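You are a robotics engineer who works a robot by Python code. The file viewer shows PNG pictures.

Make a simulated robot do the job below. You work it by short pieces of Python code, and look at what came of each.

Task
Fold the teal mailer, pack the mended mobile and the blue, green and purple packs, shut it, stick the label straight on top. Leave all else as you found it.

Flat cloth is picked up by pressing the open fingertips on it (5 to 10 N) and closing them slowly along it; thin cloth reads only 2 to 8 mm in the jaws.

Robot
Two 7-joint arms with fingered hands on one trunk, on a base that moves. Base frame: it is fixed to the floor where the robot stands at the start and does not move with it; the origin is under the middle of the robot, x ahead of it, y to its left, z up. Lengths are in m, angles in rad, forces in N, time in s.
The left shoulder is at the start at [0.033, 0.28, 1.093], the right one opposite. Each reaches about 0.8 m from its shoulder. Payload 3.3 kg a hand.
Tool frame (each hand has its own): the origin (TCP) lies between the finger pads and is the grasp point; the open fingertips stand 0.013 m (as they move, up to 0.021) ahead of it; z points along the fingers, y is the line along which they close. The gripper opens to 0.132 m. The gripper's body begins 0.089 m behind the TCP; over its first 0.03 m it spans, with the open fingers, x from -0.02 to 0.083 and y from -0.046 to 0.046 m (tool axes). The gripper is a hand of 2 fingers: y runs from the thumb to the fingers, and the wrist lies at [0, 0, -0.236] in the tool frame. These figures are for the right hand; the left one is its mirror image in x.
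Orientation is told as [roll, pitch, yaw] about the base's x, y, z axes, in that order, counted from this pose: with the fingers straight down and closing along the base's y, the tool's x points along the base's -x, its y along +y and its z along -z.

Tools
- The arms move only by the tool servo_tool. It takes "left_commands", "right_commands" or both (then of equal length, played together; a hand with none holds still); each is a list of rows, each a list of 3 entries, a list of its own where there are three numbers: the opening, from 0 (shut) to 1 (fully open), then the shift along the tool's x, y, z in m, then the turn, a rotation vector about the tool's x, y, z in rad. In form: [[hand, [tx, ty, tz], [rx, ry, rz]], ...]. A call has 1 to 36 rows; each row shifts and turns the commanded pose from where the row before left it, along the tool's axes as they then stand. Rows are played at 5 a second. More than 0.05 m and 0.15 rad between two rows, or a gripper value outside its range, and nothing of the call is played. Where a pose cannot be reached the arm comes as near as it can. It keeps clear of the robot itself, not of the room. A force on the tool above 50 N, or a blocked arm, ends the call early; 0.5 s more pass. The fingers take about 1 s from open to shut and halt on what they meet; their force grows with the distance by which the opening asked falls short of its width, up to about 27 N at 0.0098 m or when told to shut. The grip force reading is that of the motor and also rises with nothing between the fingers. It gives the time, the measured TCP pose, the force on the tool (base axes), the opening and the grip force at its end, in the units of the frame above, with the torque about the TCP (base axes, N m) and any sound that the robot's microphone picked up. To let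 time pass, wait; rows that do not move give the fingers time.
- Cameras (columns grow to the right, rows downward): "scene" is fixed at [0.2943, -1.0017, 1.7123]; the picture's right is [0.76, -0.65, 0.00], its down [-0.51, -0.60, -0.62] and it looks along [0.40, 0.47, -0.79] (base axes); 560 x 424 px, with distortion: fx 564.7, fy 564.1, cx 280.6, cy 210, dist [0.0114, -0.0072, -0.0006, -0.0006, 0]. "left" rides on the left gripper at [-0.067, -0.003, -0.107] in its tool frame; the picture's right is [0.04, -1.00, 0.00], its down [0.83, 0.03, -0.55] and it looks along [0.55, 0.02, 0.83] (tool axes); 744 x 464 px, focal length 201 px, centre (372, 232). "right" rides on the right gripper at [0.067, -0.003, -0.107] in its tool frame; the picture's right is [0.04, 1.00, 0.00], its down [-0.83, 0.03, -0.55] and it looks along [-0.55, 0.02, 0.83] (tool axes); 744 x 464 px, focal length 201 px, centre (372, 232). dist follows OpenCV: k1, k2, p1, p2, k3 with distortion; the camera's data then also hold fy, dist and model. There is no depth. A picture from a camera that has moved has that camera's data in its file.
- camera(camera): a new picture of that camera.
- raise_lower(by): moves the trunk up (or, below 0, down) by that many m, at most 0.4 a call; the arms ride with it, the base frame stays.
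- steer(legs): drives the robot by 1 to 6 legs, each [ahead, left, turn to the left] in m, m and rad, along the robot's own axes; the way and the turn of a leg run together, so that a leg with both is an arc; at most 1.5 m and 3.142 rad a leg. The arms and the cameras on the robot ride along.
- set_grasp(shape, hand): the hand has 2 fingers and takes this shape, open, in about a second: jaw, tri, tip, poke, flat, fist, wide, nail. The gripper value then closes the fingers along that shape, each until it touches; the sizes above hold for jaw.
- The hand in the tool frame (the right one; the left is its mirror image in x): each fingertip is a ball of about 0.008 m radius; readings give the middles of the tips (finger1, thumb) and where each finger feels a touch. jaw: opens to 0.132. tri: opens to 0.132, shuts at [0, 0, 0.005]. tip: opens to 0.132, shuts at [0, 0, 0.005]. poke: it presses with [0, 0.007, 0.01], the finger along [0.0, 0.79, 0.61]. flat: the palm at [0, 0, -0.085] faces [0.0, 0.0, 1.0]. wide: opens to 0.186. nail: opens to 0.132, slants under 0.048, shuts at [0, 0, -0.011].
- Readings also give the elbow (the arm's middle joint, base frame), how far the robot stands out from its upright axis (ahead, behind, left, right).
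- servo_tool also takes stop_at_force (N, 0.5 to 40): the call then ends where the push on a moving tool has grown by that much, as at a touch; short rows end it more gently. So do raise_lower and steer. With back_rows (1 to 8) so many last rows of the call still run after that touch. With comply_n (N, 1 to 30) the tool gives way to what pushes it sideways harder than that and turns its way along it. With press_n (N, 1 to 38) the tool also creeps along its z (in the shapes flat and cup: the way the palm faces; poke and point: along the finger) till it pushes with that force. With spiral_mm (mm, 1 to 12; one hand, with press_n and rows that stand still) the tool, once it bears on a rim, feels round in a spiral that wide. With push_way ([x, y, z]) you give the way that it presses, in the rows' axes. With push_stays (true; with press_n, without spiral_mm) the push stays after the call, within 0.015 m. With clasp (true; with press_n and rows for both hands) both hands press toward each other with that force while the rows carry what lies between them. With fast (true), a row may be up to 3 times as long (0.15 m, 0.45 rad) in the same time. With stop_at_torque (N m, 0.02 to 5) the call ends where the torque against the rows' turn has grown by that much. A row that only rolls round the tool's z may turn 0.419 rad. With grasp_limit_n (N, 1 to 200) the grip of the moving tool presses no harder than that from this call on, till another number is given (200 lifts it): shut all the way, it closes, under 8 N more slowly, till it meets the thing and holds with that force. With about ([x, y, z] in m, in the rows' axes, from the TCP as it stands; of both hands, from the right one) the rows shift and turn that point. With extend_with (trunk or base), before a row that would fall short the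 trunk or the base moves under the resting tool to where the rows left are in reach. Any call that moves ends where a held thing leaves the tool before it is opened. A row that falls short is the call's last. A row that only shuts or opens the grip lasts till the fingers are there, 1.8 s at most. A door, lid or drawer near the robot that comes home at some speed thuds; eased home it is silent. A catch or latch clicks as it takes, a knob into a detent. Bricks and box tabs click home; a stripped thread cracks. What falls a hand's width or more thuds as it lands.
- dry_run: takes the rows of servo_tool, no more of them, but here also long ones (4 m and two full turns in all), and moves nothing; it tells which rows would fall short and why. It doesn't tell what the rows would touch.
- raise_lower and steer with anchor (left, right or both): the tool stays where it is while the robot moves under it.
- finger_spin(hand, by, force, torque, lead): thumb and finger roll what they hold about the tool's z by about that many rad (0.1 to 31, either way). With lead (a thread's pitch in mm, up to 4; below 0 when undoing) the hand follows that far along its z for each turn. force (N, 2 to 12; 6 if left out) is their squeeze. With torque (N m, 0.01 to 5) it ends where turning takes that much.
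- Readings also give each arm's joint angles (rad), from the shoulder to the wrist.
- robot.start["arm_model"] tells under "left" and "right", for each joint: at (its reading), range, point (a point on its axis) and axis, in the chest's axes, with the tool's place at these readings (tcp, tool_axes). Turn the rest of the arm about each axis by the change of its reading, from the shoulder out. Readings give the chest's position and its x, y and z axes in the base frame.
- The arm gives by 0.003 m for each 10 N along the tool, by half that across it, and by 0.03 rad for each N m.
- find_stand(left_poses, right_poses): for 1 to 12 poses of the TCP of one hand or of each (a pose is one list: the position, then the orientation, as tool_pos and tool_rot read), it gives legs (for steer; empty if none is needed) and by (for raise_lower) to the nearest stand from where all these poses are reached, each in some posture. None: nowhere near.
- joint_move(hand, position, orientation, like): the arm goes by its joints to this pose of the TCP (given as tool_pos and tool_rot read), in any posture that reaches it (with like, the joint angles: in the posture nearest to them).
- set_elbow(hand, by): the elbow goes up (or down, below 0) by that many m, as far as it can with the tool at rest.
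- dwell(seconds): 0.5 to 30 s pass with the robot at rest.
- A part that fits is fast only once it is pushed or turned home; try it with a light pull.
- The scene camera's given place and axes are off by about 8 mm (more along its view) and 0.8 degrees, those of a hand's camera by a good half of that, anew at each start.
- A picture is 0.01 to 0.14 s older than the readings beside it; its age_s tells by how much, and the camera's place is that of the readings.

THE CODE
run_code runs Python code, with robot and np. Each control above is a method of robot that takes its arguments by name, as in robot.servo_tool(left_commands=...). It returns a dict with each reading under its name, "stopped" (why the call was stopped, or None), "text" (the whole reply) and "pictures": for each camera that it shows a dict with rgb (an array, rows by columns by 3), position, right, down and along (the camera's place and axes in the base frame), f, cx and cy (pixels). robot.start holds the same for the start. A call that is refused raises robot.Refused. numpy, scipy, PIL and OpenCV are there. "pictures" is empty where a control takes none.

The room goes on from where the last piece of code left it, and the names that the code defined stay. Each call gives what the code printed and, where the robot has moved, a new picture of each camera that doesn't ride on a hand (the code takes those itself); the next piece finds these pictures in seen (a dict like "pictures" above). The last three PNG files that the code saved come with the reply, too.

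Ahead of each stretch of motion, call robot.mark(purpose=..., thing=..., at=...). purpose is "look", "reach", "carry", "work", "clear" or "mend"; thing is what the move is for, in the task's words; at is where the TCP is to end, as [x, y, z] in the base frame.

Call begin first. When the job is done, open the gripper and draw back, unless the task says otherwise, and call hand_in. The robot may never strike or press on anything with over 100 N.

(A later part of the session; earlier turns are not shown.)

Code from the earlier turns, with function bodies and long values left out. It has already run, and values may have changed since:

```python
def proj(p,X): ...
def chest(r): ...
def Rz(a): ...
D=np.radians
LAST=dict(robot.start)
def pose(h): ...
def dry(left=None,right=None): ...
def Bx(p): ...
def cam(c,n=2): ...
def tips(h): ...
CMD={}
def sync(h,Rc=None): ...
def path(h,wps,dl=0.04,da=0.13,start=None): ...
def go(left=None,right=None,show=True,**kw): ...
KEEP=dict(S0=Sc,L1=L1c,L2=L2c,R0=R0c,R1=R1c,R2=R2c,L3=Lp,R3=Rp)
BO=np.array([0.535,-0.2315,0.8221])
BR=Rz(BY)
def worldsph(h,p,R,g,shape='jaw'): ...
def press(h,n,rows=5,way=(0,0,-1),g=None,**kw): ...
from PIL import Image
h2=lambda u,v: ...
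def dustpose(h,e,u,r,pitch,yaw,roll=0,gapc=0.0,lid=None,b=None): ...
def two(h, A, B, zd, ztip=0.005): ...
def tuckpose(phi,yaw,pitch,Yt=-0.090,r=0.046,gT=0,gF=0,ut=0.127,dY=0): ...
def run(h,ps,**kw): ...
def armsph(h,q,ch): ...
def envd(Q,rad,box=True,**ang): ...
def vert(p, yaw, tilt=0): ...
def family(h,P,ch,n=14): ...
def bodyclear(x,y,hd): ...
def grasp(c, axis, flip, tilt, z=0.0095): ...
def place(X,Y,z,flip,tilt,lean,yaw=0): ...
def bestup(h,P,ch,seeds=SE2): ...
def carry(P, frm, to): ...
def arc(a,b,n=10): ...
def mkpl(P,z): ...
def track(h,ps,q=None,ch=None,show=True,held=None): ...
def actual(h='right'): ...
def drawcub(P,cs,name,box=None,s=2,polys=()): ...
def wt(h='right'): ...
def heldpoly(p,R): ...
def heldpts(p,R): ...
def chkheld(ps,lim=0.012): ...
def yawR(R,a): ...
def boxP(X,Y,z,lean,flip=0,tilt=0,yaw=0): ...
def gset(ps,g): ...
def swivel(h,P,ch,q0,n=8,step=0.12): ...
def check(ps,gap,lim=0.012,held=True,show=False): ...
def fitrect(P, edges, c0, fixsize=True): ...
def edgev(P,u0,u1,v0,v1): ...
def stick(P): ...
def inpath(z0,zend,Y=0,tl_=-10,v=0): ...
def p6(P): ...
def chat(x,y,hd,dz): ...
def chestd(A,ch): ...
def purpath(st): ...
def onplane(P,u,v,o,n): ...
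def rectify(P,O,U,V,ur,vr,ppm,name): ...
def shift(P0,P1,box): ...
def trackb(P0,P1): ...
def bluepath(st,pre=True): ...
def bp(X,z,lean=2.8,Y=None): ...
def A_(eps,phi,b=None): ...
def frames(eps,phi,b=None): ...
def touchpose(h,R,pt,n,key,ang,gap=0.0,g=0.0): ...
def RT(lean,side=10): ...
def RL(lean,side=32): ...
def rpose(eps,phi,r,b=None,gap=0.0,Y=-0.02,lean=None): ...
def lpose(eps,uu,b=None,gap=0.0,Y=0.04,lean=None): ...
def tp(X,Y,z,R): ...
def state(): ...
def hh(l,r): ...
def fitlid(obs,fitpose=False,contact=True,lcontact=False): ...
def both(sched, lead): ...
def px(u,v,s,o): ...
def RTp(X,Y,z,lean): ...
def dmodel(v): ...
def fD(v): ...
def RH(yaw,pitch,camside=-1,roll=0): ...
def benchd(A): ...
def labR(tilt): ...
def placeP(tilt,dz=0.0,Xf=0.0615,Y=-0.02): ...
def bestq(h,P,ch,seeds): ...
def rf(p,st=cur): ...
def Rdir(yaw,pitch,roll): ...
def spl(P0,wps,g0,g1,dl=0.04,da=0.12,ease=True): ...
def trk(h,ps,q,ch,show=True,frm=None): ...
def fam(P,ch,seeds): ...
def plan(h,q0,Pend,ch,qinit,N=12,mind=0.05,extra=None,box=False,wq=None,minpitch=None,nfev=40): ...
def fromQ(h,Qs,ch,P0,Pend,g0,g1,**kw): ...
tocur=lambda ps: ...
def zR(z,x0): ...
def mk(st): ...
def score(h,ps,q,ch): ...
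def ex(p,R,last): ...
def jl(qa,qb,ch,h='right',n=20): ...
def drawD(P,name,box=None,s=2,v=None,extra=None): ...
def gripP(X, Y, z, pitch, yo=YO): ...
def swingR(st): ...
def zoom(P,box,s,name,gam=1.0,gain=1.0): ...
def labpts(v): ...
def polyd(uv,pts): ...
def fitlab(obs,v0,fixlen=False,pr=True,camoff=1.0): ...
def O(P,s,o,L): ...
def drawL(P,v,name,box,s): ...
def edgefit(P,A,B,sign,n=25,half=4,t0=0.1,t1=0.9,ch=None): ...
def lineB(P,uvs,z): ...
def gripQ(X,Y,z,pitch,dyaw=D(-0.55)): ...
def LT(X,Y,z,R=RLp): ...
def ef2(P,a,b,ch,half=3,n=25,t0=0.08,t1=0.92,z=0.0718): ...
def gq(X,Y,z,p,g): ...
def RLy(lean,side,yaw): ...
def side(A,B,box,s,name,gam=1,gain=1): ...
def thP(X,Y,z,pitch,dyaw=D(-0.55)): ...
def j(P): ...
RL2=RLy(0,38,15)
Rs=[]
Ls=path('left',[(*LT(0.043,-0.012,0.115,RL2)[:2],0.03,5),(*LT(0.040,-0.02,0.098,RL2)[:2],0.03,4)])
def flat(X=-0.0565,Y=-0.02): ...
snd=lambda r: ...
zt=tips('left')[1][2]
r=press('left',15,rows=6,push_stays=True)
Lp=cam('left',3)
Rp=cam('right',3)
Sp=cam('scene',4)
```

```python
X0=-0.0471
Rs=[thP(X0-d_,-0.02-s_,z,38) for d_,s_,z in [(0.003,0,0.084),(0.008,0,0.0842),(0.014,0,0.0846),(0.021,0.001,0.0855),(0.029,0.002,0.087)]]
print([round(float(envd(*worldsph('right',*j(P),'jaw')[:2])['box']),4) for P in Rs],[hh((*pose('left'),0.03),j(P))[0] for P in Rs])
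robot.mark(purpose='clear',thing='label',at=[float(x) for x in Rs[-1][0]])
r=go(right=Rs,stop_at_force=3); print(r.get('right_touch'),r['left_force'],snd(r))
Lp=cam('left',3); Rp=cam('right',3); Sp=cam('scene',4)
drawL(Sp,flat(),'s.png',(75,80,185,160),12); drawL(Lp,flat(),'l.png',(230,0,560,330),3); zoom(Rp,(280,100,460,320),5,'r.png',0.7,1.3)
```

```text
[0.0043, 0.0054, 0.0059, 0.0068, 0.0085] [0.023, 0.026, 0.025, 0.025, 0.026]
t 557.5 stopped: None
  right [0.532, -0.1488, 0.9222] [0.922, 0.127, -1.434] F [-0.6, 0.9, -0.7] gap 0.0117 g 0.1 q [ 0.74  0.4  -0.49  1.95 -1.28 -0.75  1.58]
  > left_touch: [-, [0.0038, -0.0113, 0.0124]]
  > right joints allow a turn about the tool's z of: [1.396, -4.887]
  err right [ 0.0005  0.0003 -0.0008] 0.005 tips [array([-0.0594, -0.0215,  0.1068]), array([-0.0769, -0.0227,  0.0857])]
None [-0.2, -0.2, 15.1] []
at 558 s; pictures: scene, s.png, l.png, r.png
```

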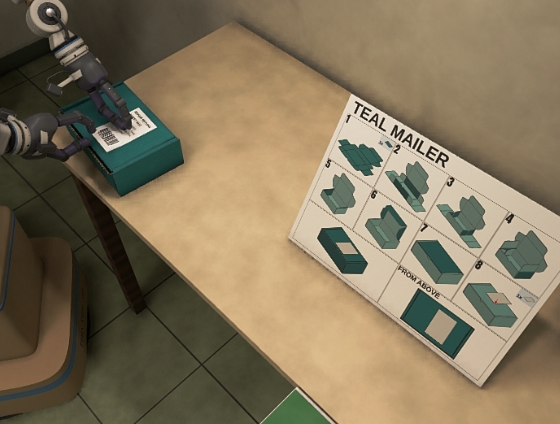

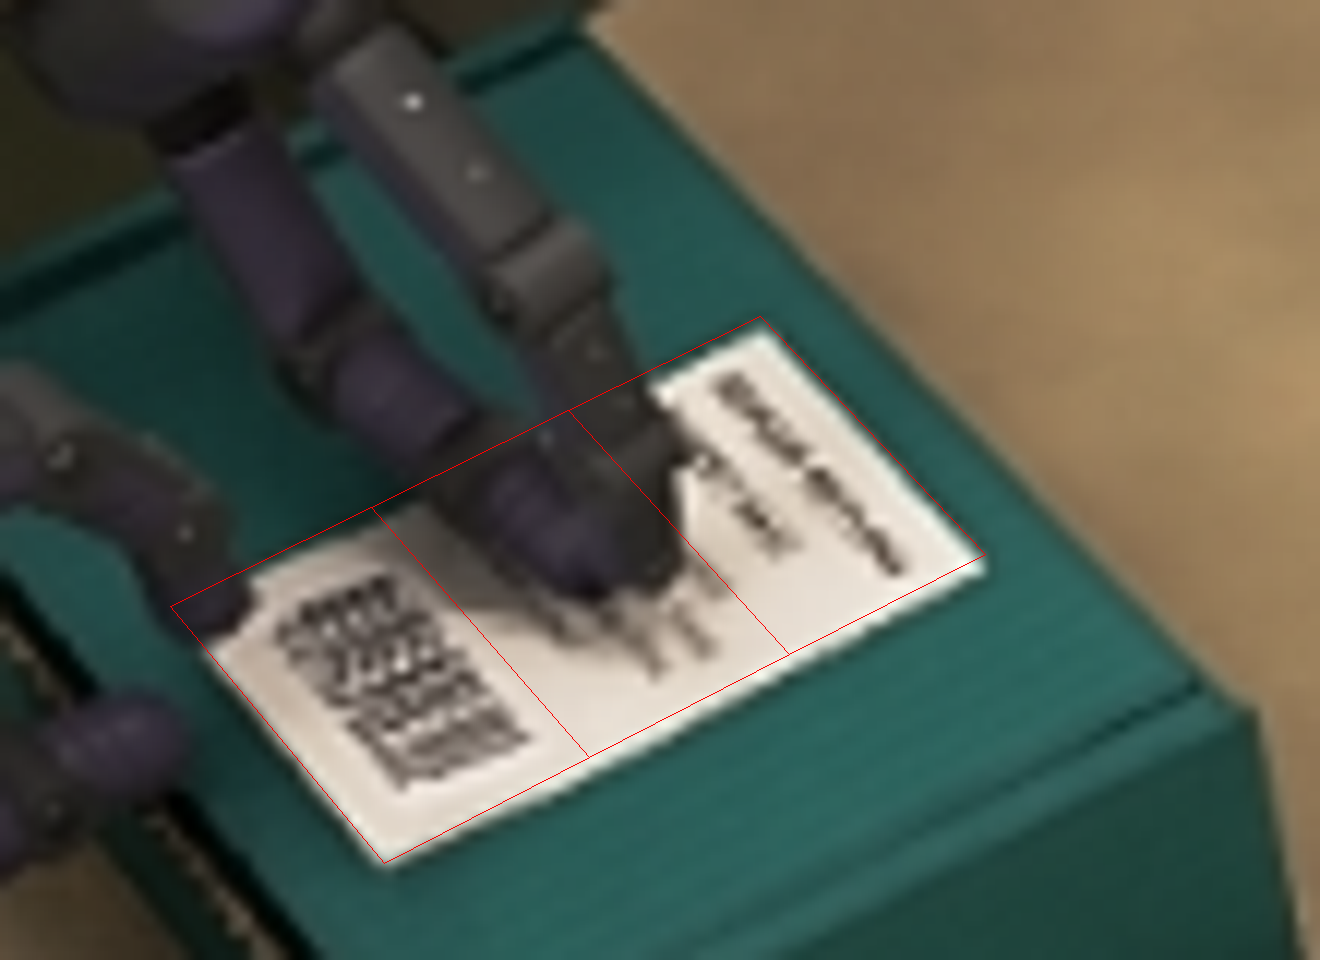

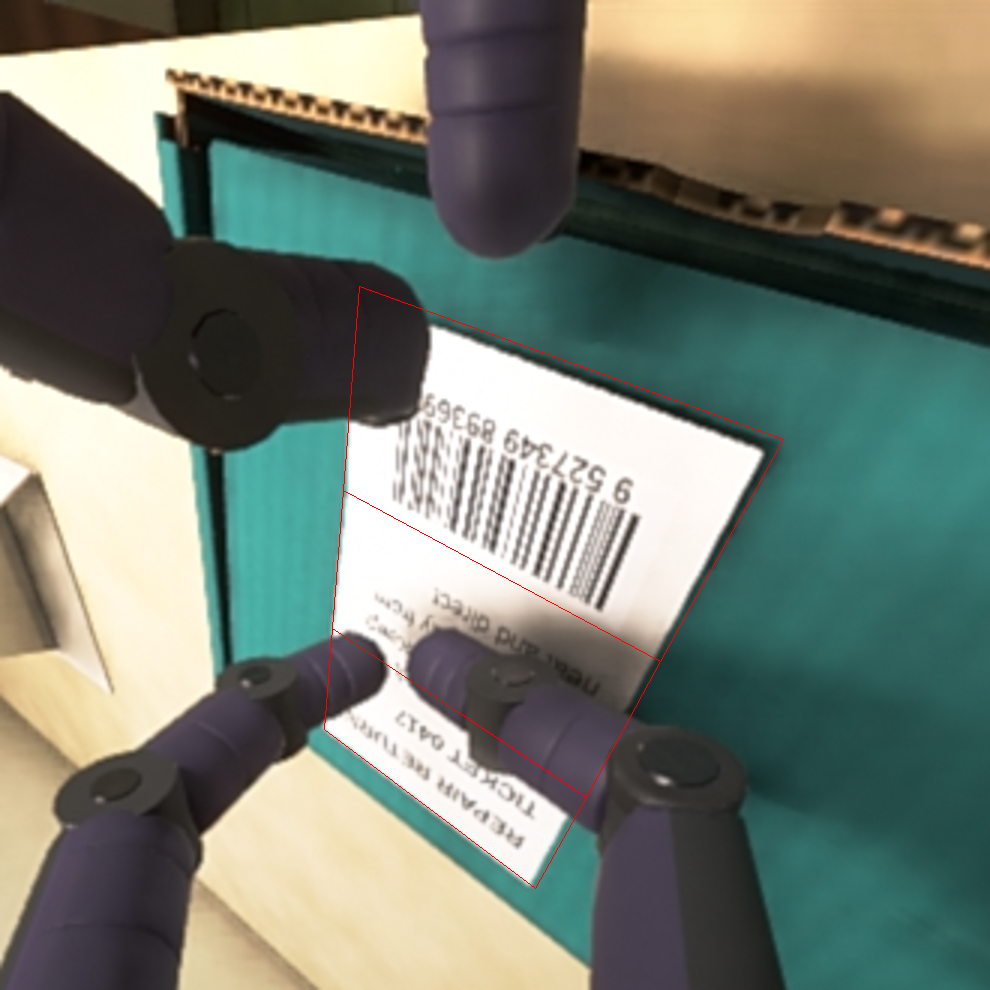

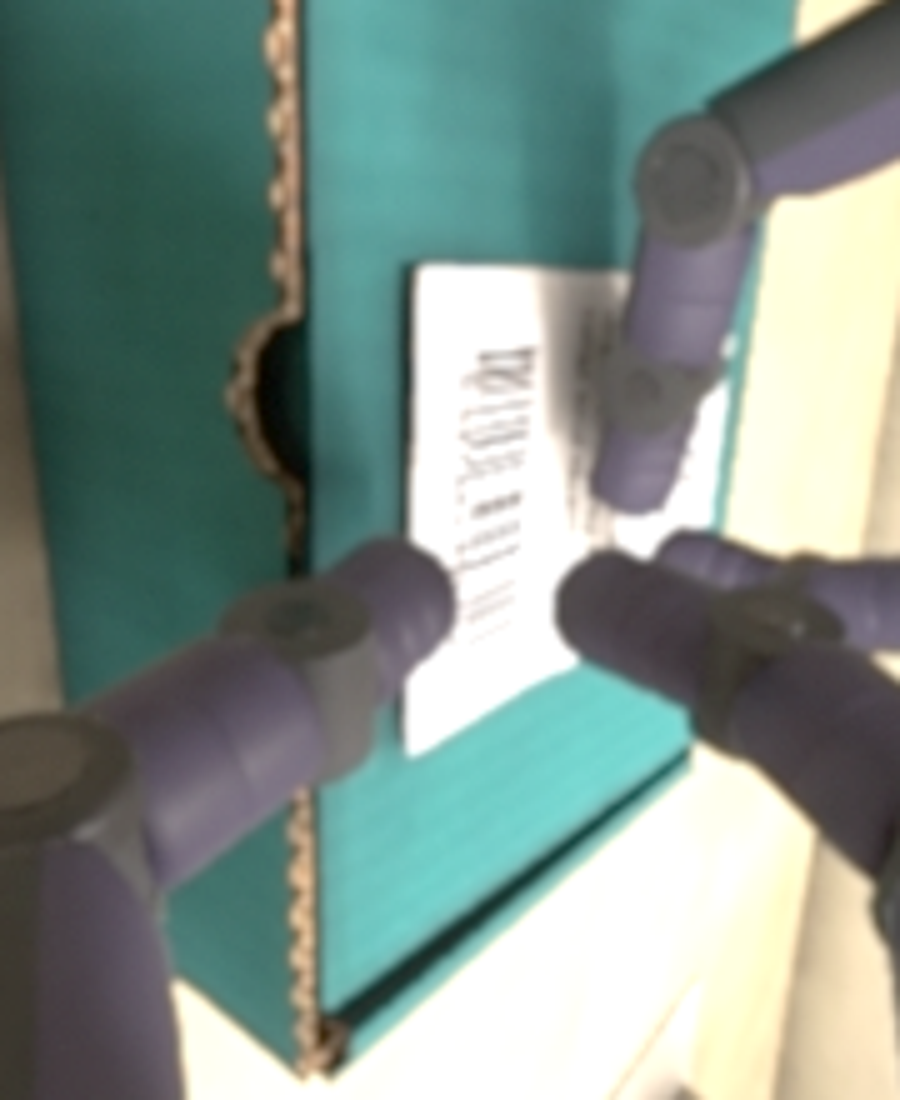

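```python
Sp=cam('scene',2); Lp=cam('left',2); Rp=cam('right',2)
Image.fromarray(Sp['rgb'].astype(np.uint8)).resize((1120,848),Image.BICUBIC).save('a.png')
Image.fromarray(Lp['rgb'].astype(np.uint8)).save('b.png')
Image.fromarray(Rp['rgb'].astype(np.uint8)).save('c.png')
print(robot.start['right_tool_pos'],robot.start['right_tool_rot'],robot.start['left_tool_pos'],robot.start['left_tool_rot'])
ch=chest(LAST); q=np.array(LAST['right_joint angles'])
p0,R0=CMD['right']
print(Bx(p0))
for d in [(-0.05,-0.05,0.05),(-0.04,-0.10,0.08),(-0.03,-0.14,0.10),(-0.06,-0.14,0.12),(-0.02,-0.16,0.14)]:
    p1=p0+BR@np.array(d)
    ps=path('right',[(p1,R0,0.06)],dl=0.02)
    print(d,score('right',ps,q,ch),hh(LT(-0.04,-0.02,0.078,RL2),j((p1,R0))))
```

```text
[0.3722, -0.4025, 1.0055] [0.001, 0.002, -0.001] [0.2834, -0.0103, 1.0086] [0.001, 0.001, 0.0]
[-0.0721 -0.0236  0.1009]
(-0.05, -0.05, 0.05) (0.0002, 0.03, 0.198, 0.167, array([ 0.83,  0.64, -0.41,  2.12, -1.43, -0.5 ,  1.83])) (0.064, 'Fmid', 'Ftip')
(-0.04, -0.1, 0.08) (0.0, 0.03, 0.198, 0.168, array([ 0.94,  0.71, -0.38,  1.95, -1.44, -0.36,  1.73])) (0.099, 'Fmid', 'Ftip')
(-0.03, -0.14, 0.1) (0.0002, 0.03, 0.196, 0.168, array([ 1.03,  0.74, -0.38,  1.77, -1.44, -0.27,  1.6 ])) (0.134, 'Fmid', 'Ttip')
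(-0.06, -0.14, 0.12) (0.0002, 0.03, 0.198, 0.168, array([ 1.06,  0.86, -0.4 ,  1.9 , -1.44, -0.17,  1.73])) (0.156, 'Fmid', 'Ftip')
(-0.02, -0.16, 0.14) (0.0, 0.03, 0.197, 0.167, array([ 1.23,  0.77, -0.5 ,  1.63, -1.44, -0.18,  1.59])) (0.162, 'Fmid', 'Ttip')
at 558 s; pictures: a.png, b.png, c.png
```

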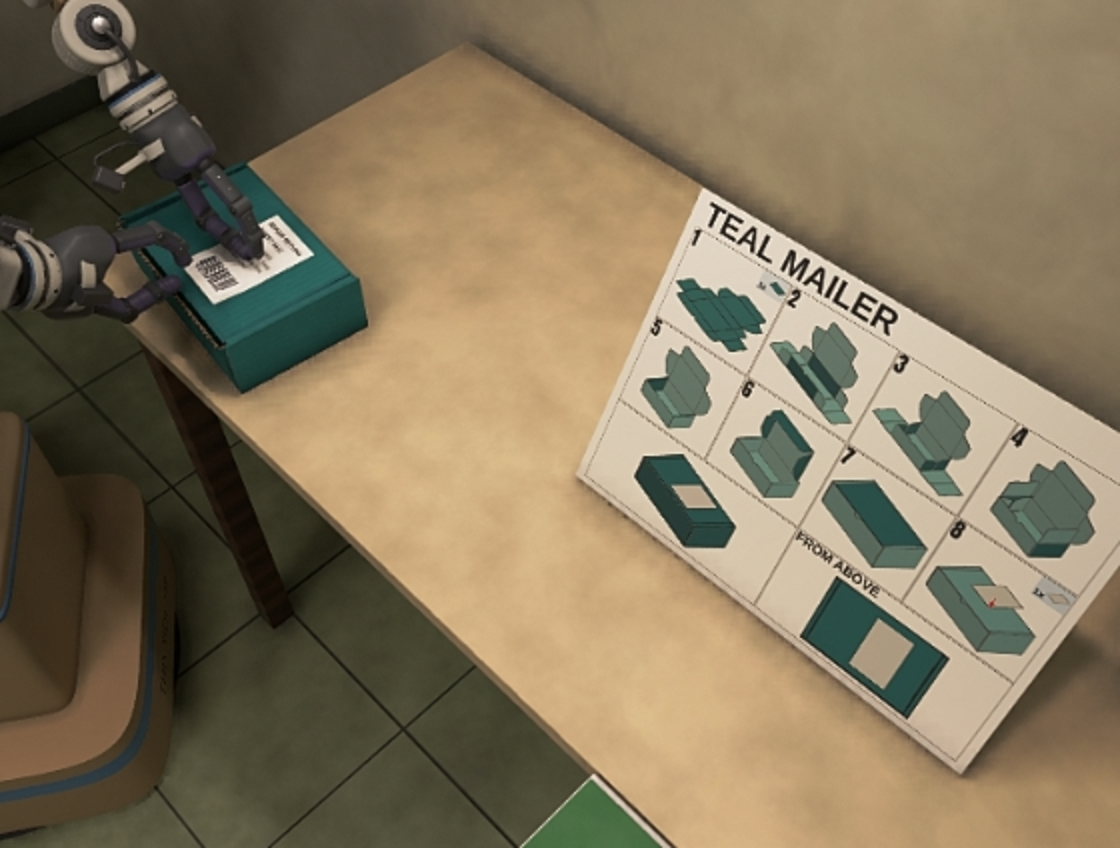

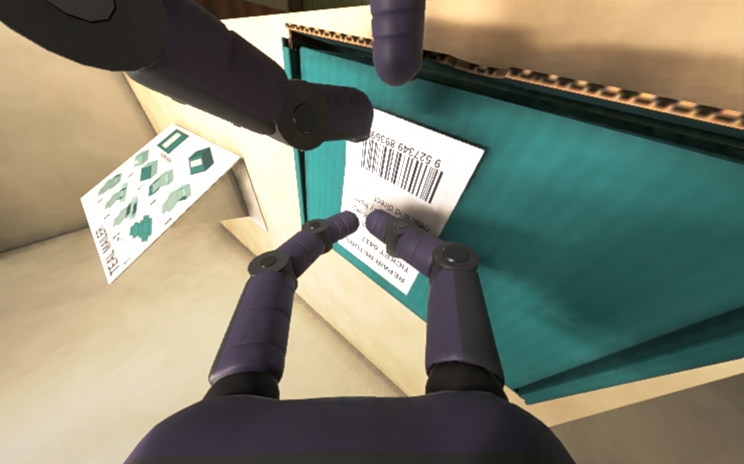

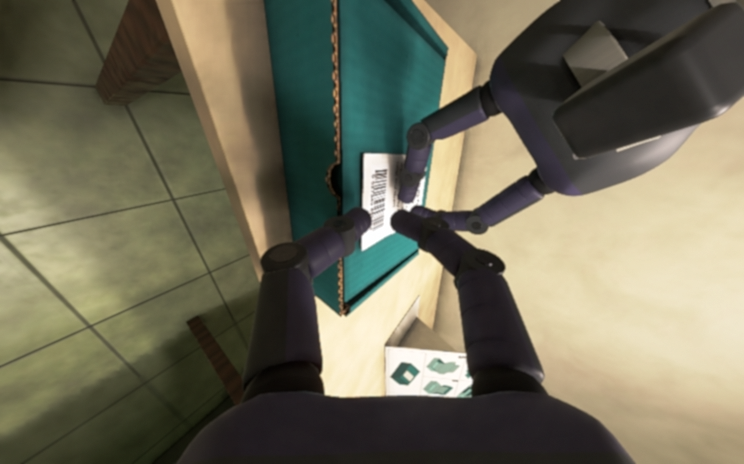

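```python
for pitch in (38,48,55):
    R1=thP(0,0,0,pitch)[1] if False else thP(0,0,0,D(pitch))[1]
    print(pitch,np.round(R1[:,2],2), np.round(thP(0,0,0,pitch)[1][:,2],2))
```

```text
38 [ 0.98  0.18 -0.01] [ 0.78  0.19 -0.6 ]
48 [ 0.98  0.18 -0.01] [ 0.66  0.19 -0.73]
55 [ 0.98  0.18 -0.02] [ 0.57  0.19 -0.8 ]
at 558 s; pictures: none, as the robot has not moved
```

```python
R1=thP(0,0,0,50)[1]
p1=p0+BR@np.array((-0.035,-0.17,0.135))
psR=spl((p0,R0),[(p0+BR@np.array((-0.02,-0.045,0.05)),R0),(p1,R1)],0.06,1.0,dl=0.035)
psR=[(p,R,0.06+0.94*max(0,(i-1))/(len(psR)-2)) for i,(p,R,g) in enumerate(psR)]
trk('right',psR,q,ch)
for p,R,g in psR:
    print(round(g,2),Bx(p+R@np.array([0,-(0.009+g*0.093),0])).round(3),hh(LT(0.004,-0.019,0.078,RL2),(p,R,g*0.186/0.132)))
dry(right=psR)
```

```text
0 [ 0.528 -0.156  0.931] e0.000 el [ 0.15 -0.28  0.98] [ 0.75  0.42 -0.48  1.94 -1.31 -0.72  1.6 ] sh0.35 arm 0.148 hand 0.017 chest 0.163
1 [ 0.52  -0.17   0.948] e0.000 el [ 0.15 -0.29  0.99] [ 0.79  0.46 -0.44  1.97 -1.37 -0.66  1.67] sh0.34 arm 0.165 hand 0.034 chest 0.176
2 [ 0.511 -0.19   0.969] e0.000 el [ 0.14 -0.31  1.01] [ 0.86  0.52 -0.42  1.98 -1.44 -0.58  1.74] sh0.34 arm 0.187 hand 0.050 chest 0.195
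3 [ 0.504 -0.212  0.989] e0.000 el [ 0.14 -0.33  1.04] [ 0.96  0.62 -0.47  1.97 -1.43 -0.46  1.8 ] sh0.34 arm 0.208 hand 0.066 chest 0.210
4 [ 0.499 -0.236  1.007] e0.000 el [ 0.13 -0.35  1.08] [ 1.09  0.7  -0.54  1.9  -1.44 -0.34  1.82] sh0.35 arm 0.229 hand 0.082 chest 0.224
5 [ 0.495 -0.261  1.025] e0.000 el [ 0.13 -0.36  1.11] [ 1.24  0.76 -0.65  1.8  -1.44 -0.22  1.81] sh0.37 arm 0.252 hand 0.100 chest 0.241
6 [ 0.493 -0.288  1.041] e0.000 el [ 0.13 -0.37  1.14] [ 1.4   0.8  -0.79  1.65 -1.44 -0.1   1.76] sh0.39 arm 0.275 hand 0.124 chest 0.259
7 [ 0.491 -0.308  1.052] e0.000 el [ 0.13 -0.37  1.17] [ 1.53  0.81 -0.91  1.53 -1.44 -0.01  1.71] sh0.41 arm 0.293 hand 0.144 chest 0.269
8 [ 0.49  -0.318  1.058] e0.000 el [ 0.13 -0.37  1.18] [ 1.59  0.81 -0.97  1.47 -1.44  0.03  1.68] sh0.42 arm 0.302 hand 0.154 chest 0.270
0.06 [-0.084 -0.03   0.097] (0.031, 'cam', 'Fmid')
0.06 [-0.091 -0.045  0.114] (0.043, 'cam', 'Fmid')
0.19 [-0.107 -0.065  0.126] (0.06, 'cam', 'Ftip')
0.33 [-0.122 -0.087  0.136] (0.084, 'cam', 'Ftip')
0.46 [-0.136 -0.111  0.146] (0.11, 'Fprox', 'Ftip')
0.6 [-0.149 -0.137  0.156] (0.138, 'Fmid', 'Ftip')
0.73 [-0.162 -0.164  0.166] (0.167, 'Fmid', 'Ftip')
0.87 [-0.174 -0.184  0.172] (0.191, 'Fmid', 'Ftip')
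1.0 [-0.185 -0.194  0.17 ] (0.204, 'Fmid', 'Ftip')
DRY 9 every row is in reach
right fingertips at the last pose, as now bent (base frame): [[0.503, -0.317, 1.064], [0.483, -0.316, 1.046]]
at 558 s; pictures: scene
```

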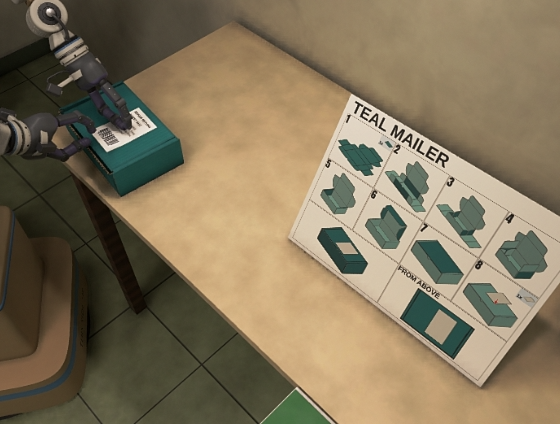

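```python
R1=thP(0,0,0,55,D(-15))[1]
for p1,R1 in [(np.array([0.45,-0.38,1.01]),thP(0,0,0,55)[1]),(np.array([0.45,-0.38,1.01]),Rz(D(-20))@thP(0,0,0,55)[1]),(np.array([0.42,-0.33,1.02]),Rz(D(-20))@thP(0,0,0,55)[1])]:
    psR=spl((p0,R0),[(p0+BR@np.array((-0.022,-0.05,0.045)),Rz(D(-3))@R0),(p1,R1)],0.06,1.0,dl=0.038)
    psR=[(p,R,0.06+0.94*max(0,(i-1))/(len(psR)-2)) for i,(p,R,g) in enumerate(psR)]
    print(score('right',psR,q,ch))
    Q,rad,N=worldsph('right',p1,R1,0.186/0.132,'jaw'); uv=proj(Sp,Q); print(uv.min(0),uv.max(0), proj(Sp,np.array([p1+R1@np.array([0,0.1,0]),p1-R1@np.array([0,0.1,0])])))
```

```text
(0.0002, 0.03, 0.193, 0.163, array([ 1.58,  0.9 , -1.08,  1.28, -1.44,  0.13,  1.43]))
[-27.3715 147.2809] [137.2195 244.2039] [[135.0551 147.7198]
 [ 59.251  243.6499]]
(0.0002, 0.03, 0.193, 0.163, array([ 1.48,  0.93, -0.97,  1.58, -1.44, -0.15,  1.95]))
[-49.1969 143.3614] [144.0229 231.79  ] [[141.3428 159.5635]
 [ 54.6278 230.9637]]
(0.0002, 0.03, 0.193, 0.163, array([ 1.56,  1.02, -1.06,  1.92, -1.44, -0.1 ,  2.25]))
[-92.9923 129.3005] [108.6234 218.9488] [[105.7866 146.065 ]
 [ 21.5962 218.0607]]
at 558 s; pictures: none, as the robot has not moved
```

```python
p1,R1=np.array([0.42,-0.36,1.01]),Rz(D(-10))@thP(0,0,0,55)[1]
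psR=spl((p0,R0),[(p0+BR@np.array((-0.024,-0.05,0.042)),Rz(D(-2))@R0),(p1,R1)],0.06,1.0,dl=0.038)
psR=[(p,R,0.06+0.94*max(0,(i-1))/(len(psR)-2)) for i,(p,R,g) in enumerate(psR)]
sc=score('right',psR,q,ch); print(sc)
print([Bx(p+R@np.array([0,-(0.009+g*0.093),0])).round(3) for p,R,g in psR])
r=dry(right=psR)
if 'every row is in reach' in r['text'] and sc[0]<0.003:
    robot.mark(purpose='clear',thing='label',at=list(map(float,p1)))
    r=go(right=psR); print(r['left_force'],r.get('left_still pressing with'))
    Sp=cam('scene',2); Lp=cam('left',2); Rp=cam('right',2)
    zoom(Sp,(20,50,220,220),5,'a.png')
    Image.fromarray(Lp['rgb'].astype(np.uint8)).save('b.png')
    Image.fromarray(Rp['rgb'].astype(np.uint8)).save('c.png')
```

```text
(0.0002, 0.03, 0.194, 0.164, array([ 1.45,  1.03, -0.94,  1.69, -1.44, -0.  ,  1.83]))
[array([-0.085, -0.032,  0.098]), array([-0.094, -0.051,  0.114]), array([-0.115, -0.077,  0.124]), array([-0.137, -0.105,  0.13 ]), array([-0.162, -0.134,  0.133]), array([-0.189, -0.164,  0.134]), array([-0.217, -0.193,  0.135]), array([-0.241, -0.215,  0.134]), array([-0.258, -0.224,  0.129])]
DRY 9 every row is in reach
right fingertips at the last pose, as now bent (base frame): [[0.433, -0.361, 1.015], [0.412, -0.357, 0.999]]
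t 560.0 stopped: None
  right [0.4197, -0.3592, 1.0124] [0.621, 0.17, -1.656] F [0.1, 0.4, -0.5] gap 0.1861 g 0.2 q [ 1.58  1.08 -1.16  1.74 -1.31  0.04  1.88]
  > left_touch: [-, [0.0042, -0.0108, 0.013]]
  > right joints allow a turn about the tool's z of: [1.047, -4.887]
  err right [-0.0003  0.0008  0.0024] 0.004 tips [array([-0.1012, -0.2533,  0.2579]), array([-0.2661, -0.2254,  0.1431])]
[-1.4, 1.0, 14.6] 15
at 560 s; pictures: scene, a.png, b.png, c.png
```

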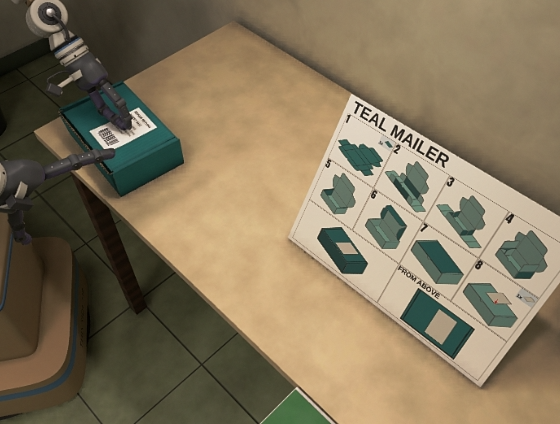

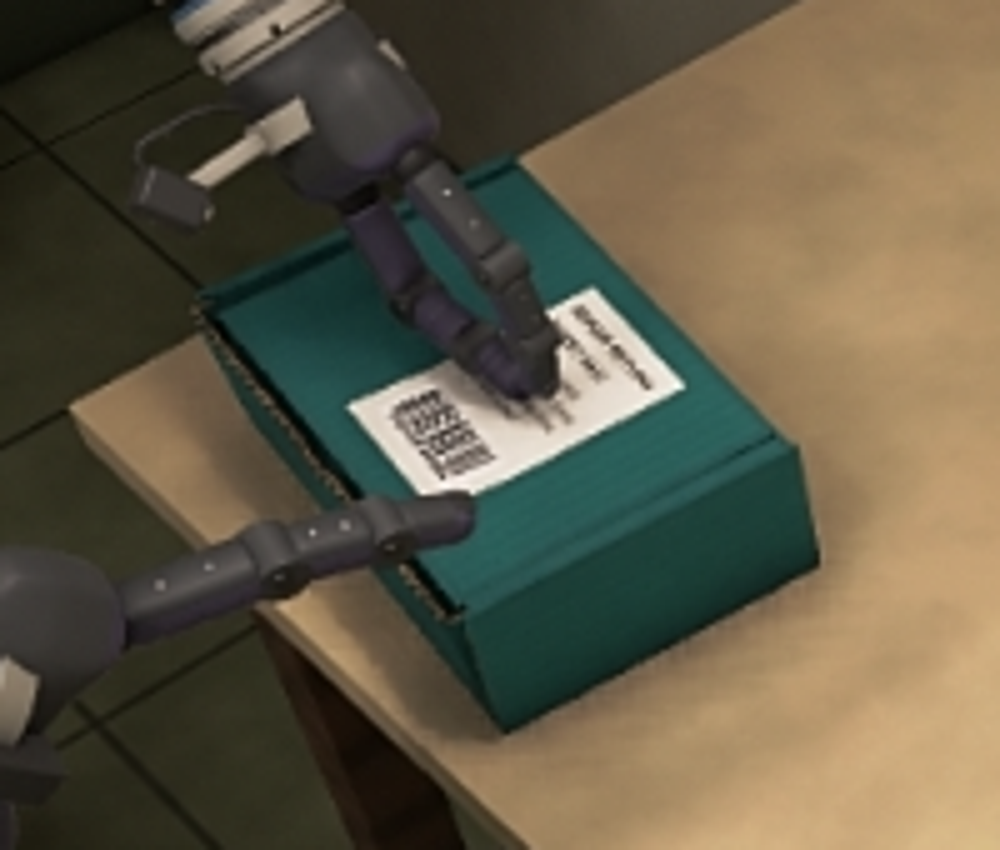

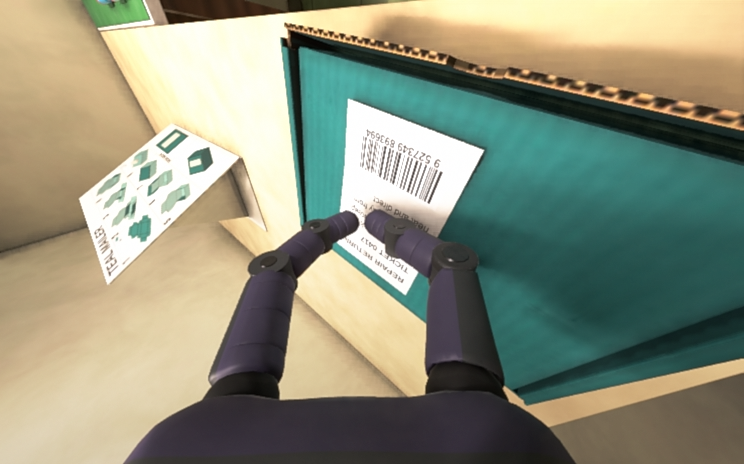

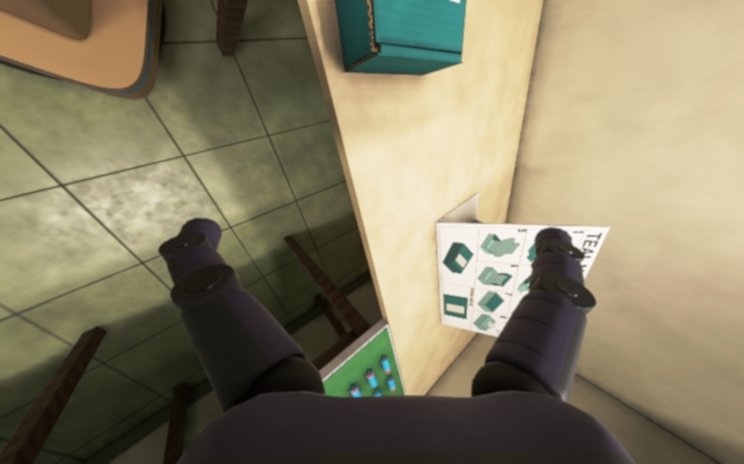

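```python
print(sync('left',RL2))
tgt=LT(-0.039,-0.02,0.078,RL2)
ps=[LT(0.003,-0.019,0.081,RL2),LT(-0.006,-0.0195,0.092,RL2),LT(-0.026,-0.02,0.094,RL2),LT(-0.038,-0.02,0.089,RL2),LT(-0.039,-0.02,0.086,RL2)]
r=dry(left=ps)
robot.mark(purpose='work',thing='label',at=list(map(float,tgt[0])))
r=go(left=ps)
r=go(left=[LT(-0.039,-0.02,z,RL2) for z in (0.082,0.078,0.075,0.072)],stop_at_force=5)
r=press('left',14,rows=7); print(snd(r))
Sp=cam('scene',2); Lp=cam('left',2)
zoom(Sp,(20,50,220,220),5,'a.png')
zoom(Lp,(250,20,600,340),3,'b.png')
```

```text
[ 0.0001 -0.0002 -0.0079]
DRY 5 every row is in reach
left fingertips at the last pose, as now bent (base frame): [[0.568, -0.161, 0.92], [0.564, -0.146, 0.909]]
t 561.4 stopped: None
  left [0.5644, -0.1496, 0.9179] [0.665, -0.004, -2.914] F [-0.7, 0.1, 0.1] gap 0.003 g 0.1 q [ 1.56  0.03 -1.56  1.27 -0.94 -0.29  1.88]
  > left joints allow a turn about the tool's z of: [5.585, -1.92]
  err left [-0.0009  0.0013 -0.    ] 0.005 tips [array([-0.0368, -0.0329,  0.0981]), array([-0.0407, -0.0179,  0.0845])]
t 563.0 stopped: stopped in row 4 (left hand): the force on the tool changed by as much as was asked; the commanded pose now lies on the row's line, as far along as the tool got
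  left [0.5647, -0.1511, 0.9074] [0.668, -0.007, -2.915] F [0.5, -0.8, 4.2] gap 0.004 g 0.0 q [ 1.53  0.02 -1.56  1.26 -0.91 -0.3   1.86]
  > left_touch: [-, [0.005, -0.0097, 0.0136]]
  > left joints allow a turn about the tool's z of: [5.585, -2.094]
  > stopped in row 4 (left hand): the force on the tool changed by as much as was asked; the commanded pose now lies on the row's line, as far along as the tool got
  err left [-0.0006 -0.0002  0.0035] 0.009 tips [array([-0.0364, -0.0344,  0.0876]), array([-0.0394, -0.0196,  0.0772])]
t 564.9 stopped: None
  left [0.5637, -0.1515, 0.9062] [0.67, -0.004, -2.917] F [0.3, 2.8, 17.8] gap 0.004 g 0.1 q [ 1.53  0.02 -1.57  1.25 -0.9  -0.3   1.85]
  > left_mean force: [-0.42, 2.54, 12.24]
  > left_touch: [-, [0.0041, -0.0085, 0.0125]]
  > right_mean force: [-0.03, 0.05, -0.01]
  > left joints allow a turn about the tool's z of: [5.585, -2.094]
[array([-0.0374, -0.0349,  0.0865]), array([-0.0408, -0.0205,  0.0763])] [[-0.0003, 0.0096, 0.0046], [0.0002, -0.0083, 0.0034]]
[]
at 565 s; pictures: scene, a.png, b.png
```

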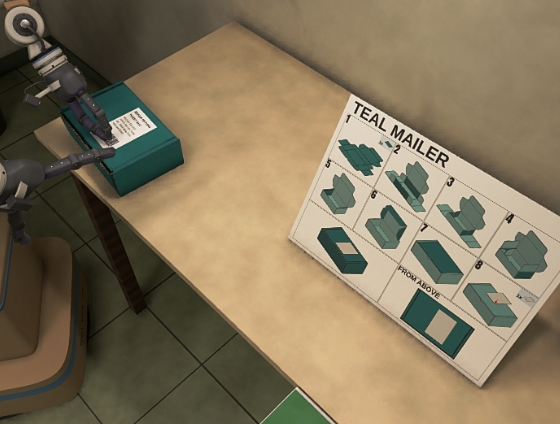

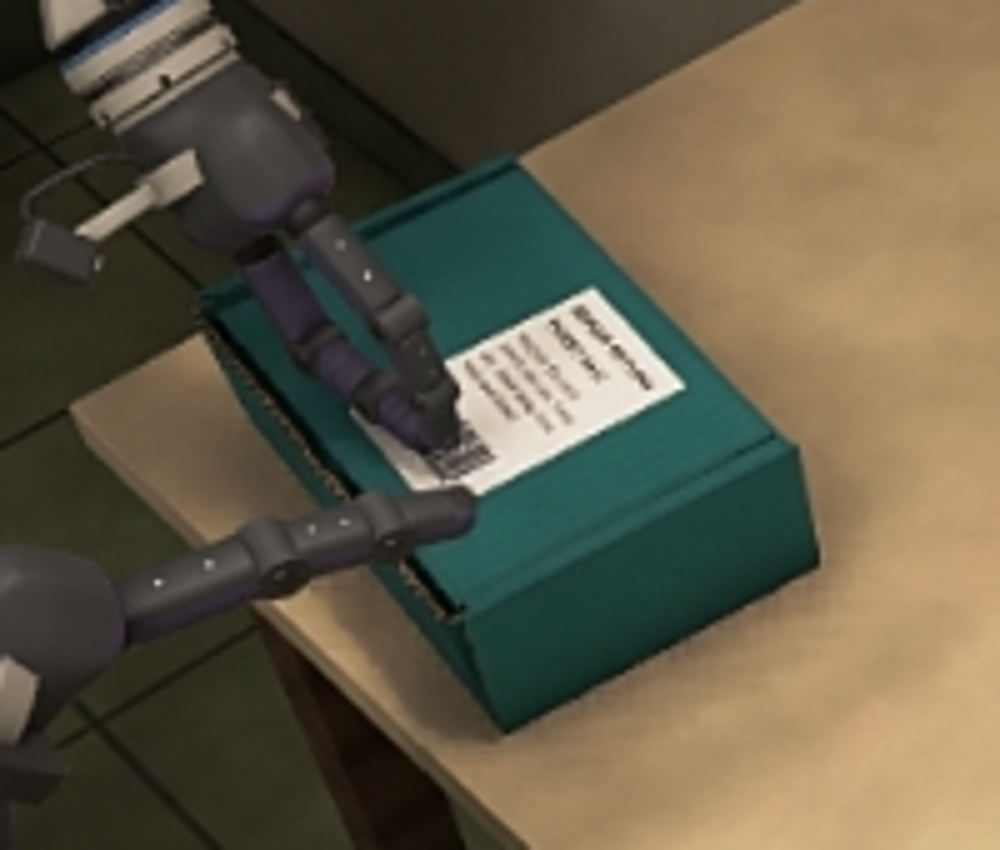

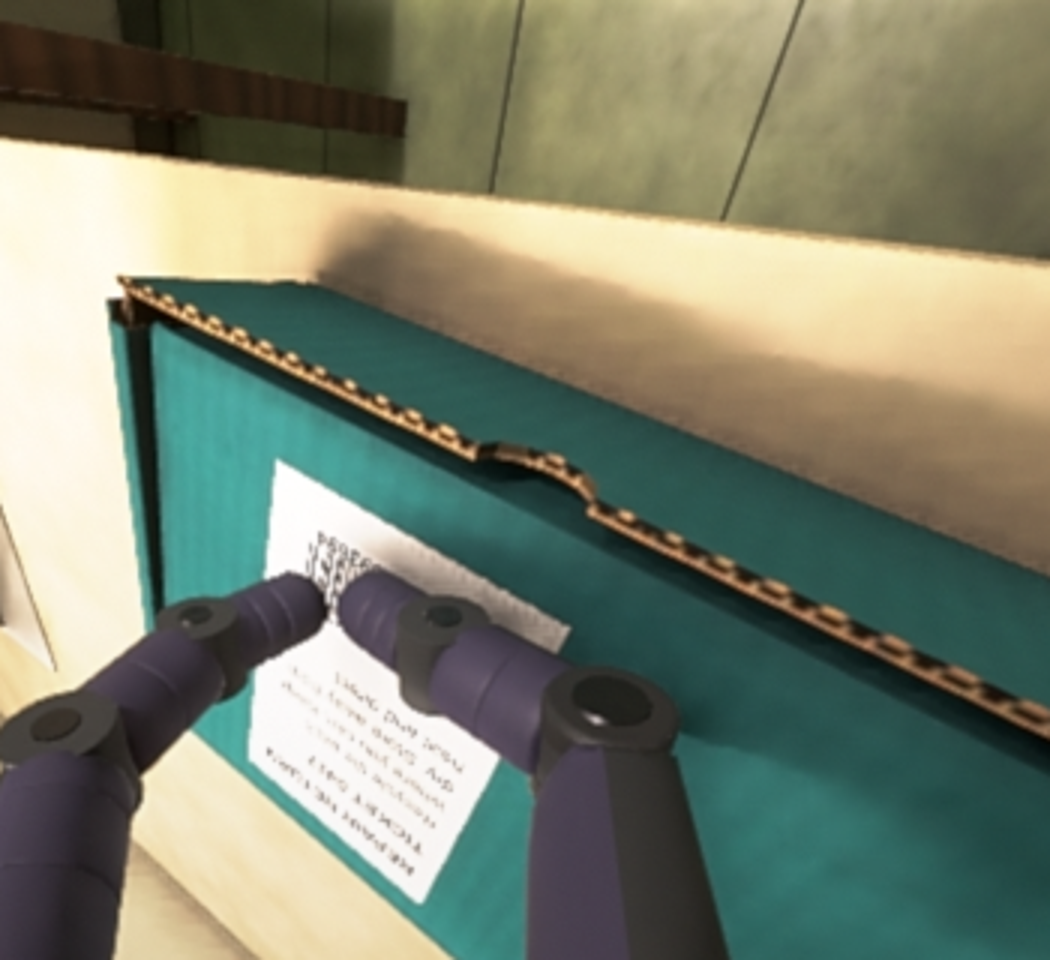

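```python
pL,_=CMD['left']
ps=[(pL+np.array([0,0.0,0.008]),RL2,0.03),(pL+np.array([0,0.001,0.02]),RL2,0.03),(pL+np.array([-0.002,0.008,0.042]),RL2,0.12),(pL+np.array([-0.003,0.012,0.05]),RL2,0.2)]
robot.mark(purpose='clear',thing='label',at=list(map(float,ps[-1][0])))
r=go(left=ps); print(snd(r))
Sp=cam('scene',3); Lp=cam('left',3)
drawL(Sp,flat(),'a.png',(40,60,200,205),6)
zoom(Lp,(230,100,600,400),3,'b.png')
zoom(Sp,(40,60,200,205),6,'c.png')
```

```text
t 566.2 stopped: None
  left [0.5613, -0.1389, 0.9491] [0.659, -0.003, -2.915] F [1.2, -0.1, 0.6] gap 0.0273 g 0.0 q [ 1.61  0.06 -1.49  1.35 -1.04 -0.29  1.93]
  > left joints allow a turn about the tool's z of: [5.585, -1.571]
  err left [-0.0001 -0.0003 -0.0007] 0.006 tips [array([-0.0375, -0.0307,  0.1357]), array([-0.046 ,  0.0032,  0.1092])]
[]
at 566 s; pictures: scene, a.png, b.png, c.png
```

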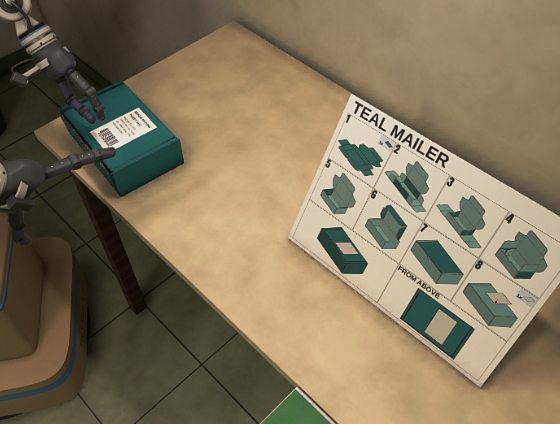

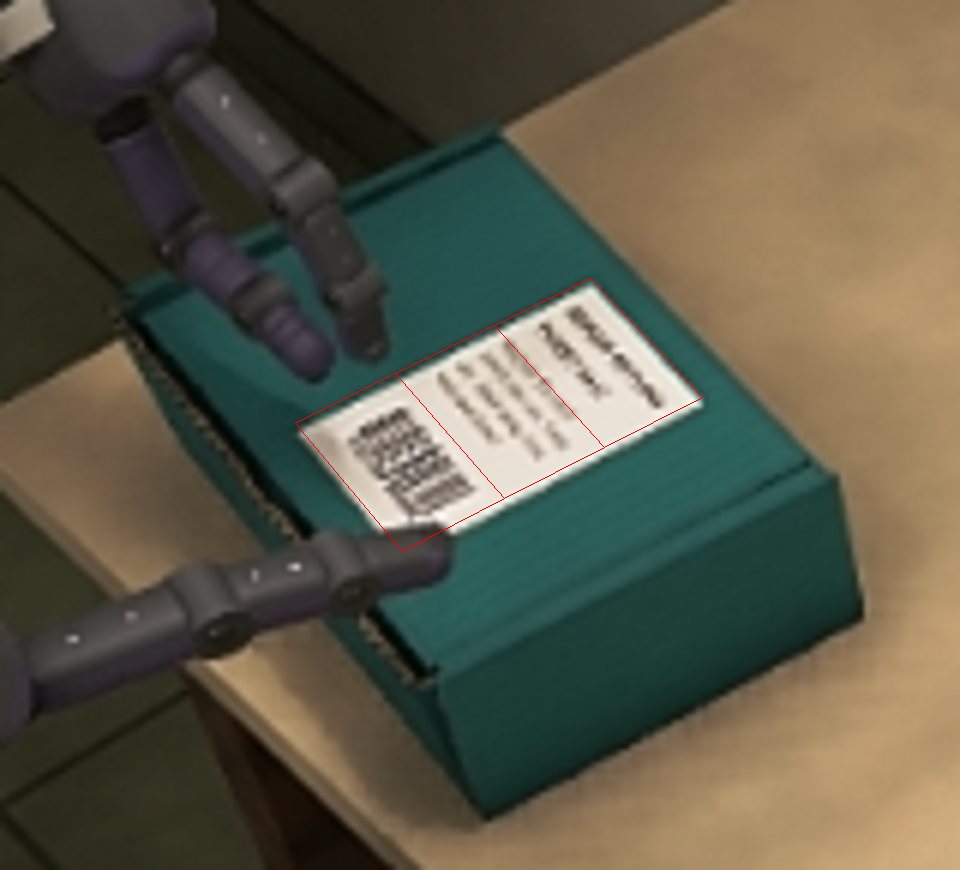

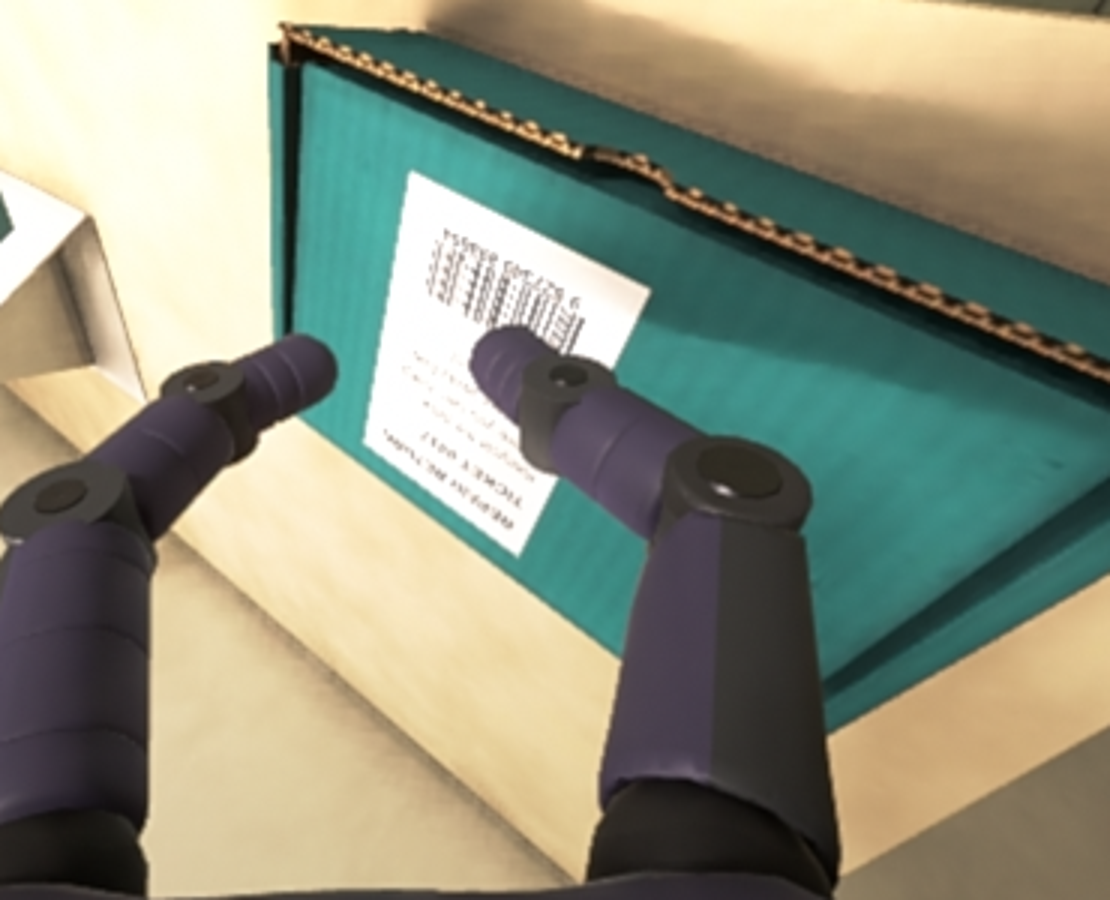

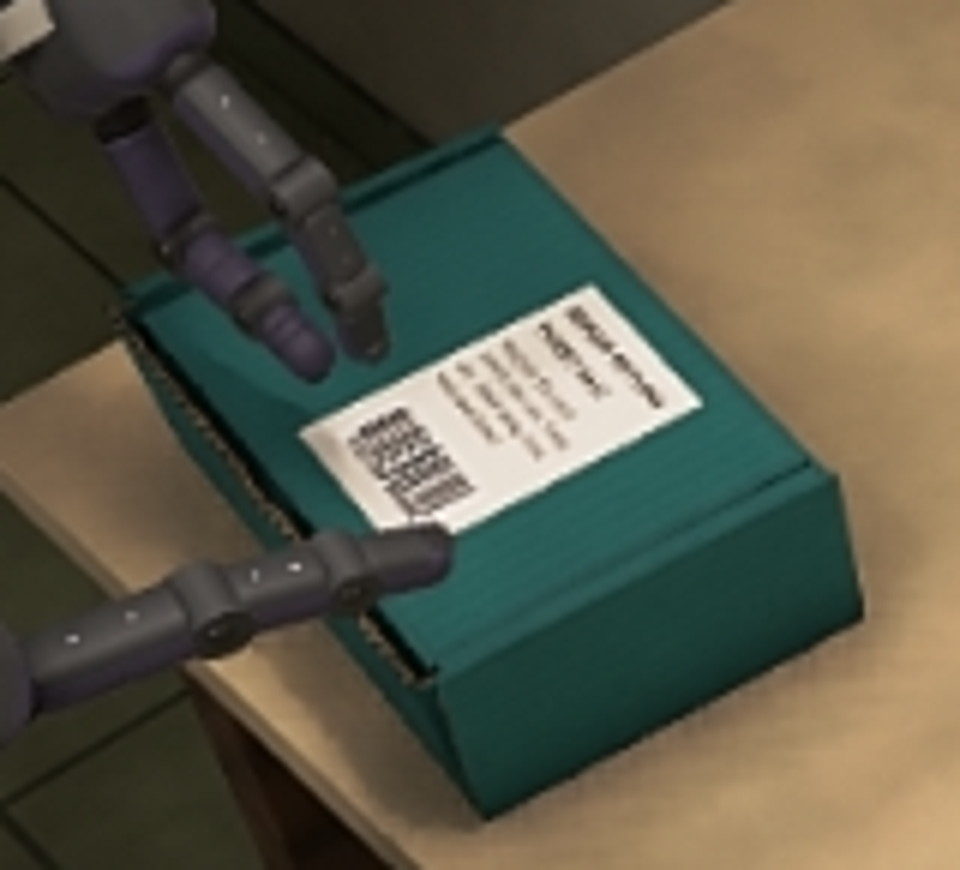

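```python
import cv2
def rect(P,z=0.0695,s=3000):
    Xs=np.arange(0.1,-0.1,-1/s); Ys=np.arange(0.14,-0.14,-1/s)
    XX,YY=np.meshgrid(Xs,Ys,indexing='ij'); pts=BO+np.c_[XX.ravel(),YY.ravel(),np.full(XX.size,z)]@BR.T
    uv=proj(P,pts).reshape(XX.shape+(2,)).astype(np.float32)
    return cv2.remap(P['rgb'].astype(np.uint8),uv[...,0],uv[...,1],cv2.INTER_CUBIC)
A=rect(Sp); B_=rect(Lp)
Image.fromarray(np.vstack([A,B_])).save('a.png')
m=(A.min(2)>130)&(A[...,2].astype(int)>0.8*A[...,0])
n,lab,st,_=cv2.connectedComponentsWithStats(m.astype(np.uint8)); k=1+st[1:,4].argmax()
print(cv2.minAreaRect(np.argwhere(lab==k)[:,::-1].astype(np.float32)))
ch=chest(LAST); qL=np.array(LAST['left_joint angles']); pL,_=CMD['left']
for p1 in [np.array([0.52,0.0,1.06]),np.array([0.50,0.04,1.07])]:
    psL=spl((pL,RL2),[(pL+np.array([-0.012,0.035,0.045]),RL2),(p1,RL2)],0.2,1.0,dl=0.04)
    print(score('left',psL,qL,ch),[Bx(p+RL2@np.array([0,-(0.009+g*0.066),0.005])).round(3) for p,R,g in psL])
    dry(left=psL)
```

```text
((486.9739685058594, 300.9053649902344), (349.1391296386719, 233.17201232910156), 88.63607025146484)
(0.0001, 0.05, 0.231, 0.095, array([ 1.81,  0.4 , -1.23,  2.06, -1.41, -0.14,  2.43])) [array([-0.05 ,  0.012,  0.118]), array([-0.057,  0.033,  0.134]), array([-0.068,  0.064,  0.153]), array([-0.079,  0.099,  0.167]), array([-0.091,  0.136,  0.178]), array([-0.099,  0.165,  0.185]), array([-0.104,  0.179,  0.188])]
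DRY 7 every row is in reach
left fingertips at the last pose, as now bent (base frame): [[0.524, -0.018, 1.068], [0.517, 0.015, 1.041]]
(0.0001, 0.03, 0.231, 0.061, array([ 1.87,  0.48, -1.2 ,  2.27, -1.44, -0.05,  2.6 ])) [array([-0.05 ,  0.011,  0.119]), array([-0.057,  0.032,  0.136]), array([-0.068,  0.063,  0.156]), array([-0.081,  0.097,  0.171]), array([-0.094,  0.135,  0.182]), array([-0.109,  0.174,  0.19 ]), array([-0.12 ,  0.204,  0.195]), array([-0.125,  0.218,  0.198])]
DRY 8 every row is in reach
left fingertips at the last pose, as now bent (base frame): [[0.504, 0.021, 1.078], [0.497, 0.055, 1.051]]
at 566 s; pictures: scene, a.png
```

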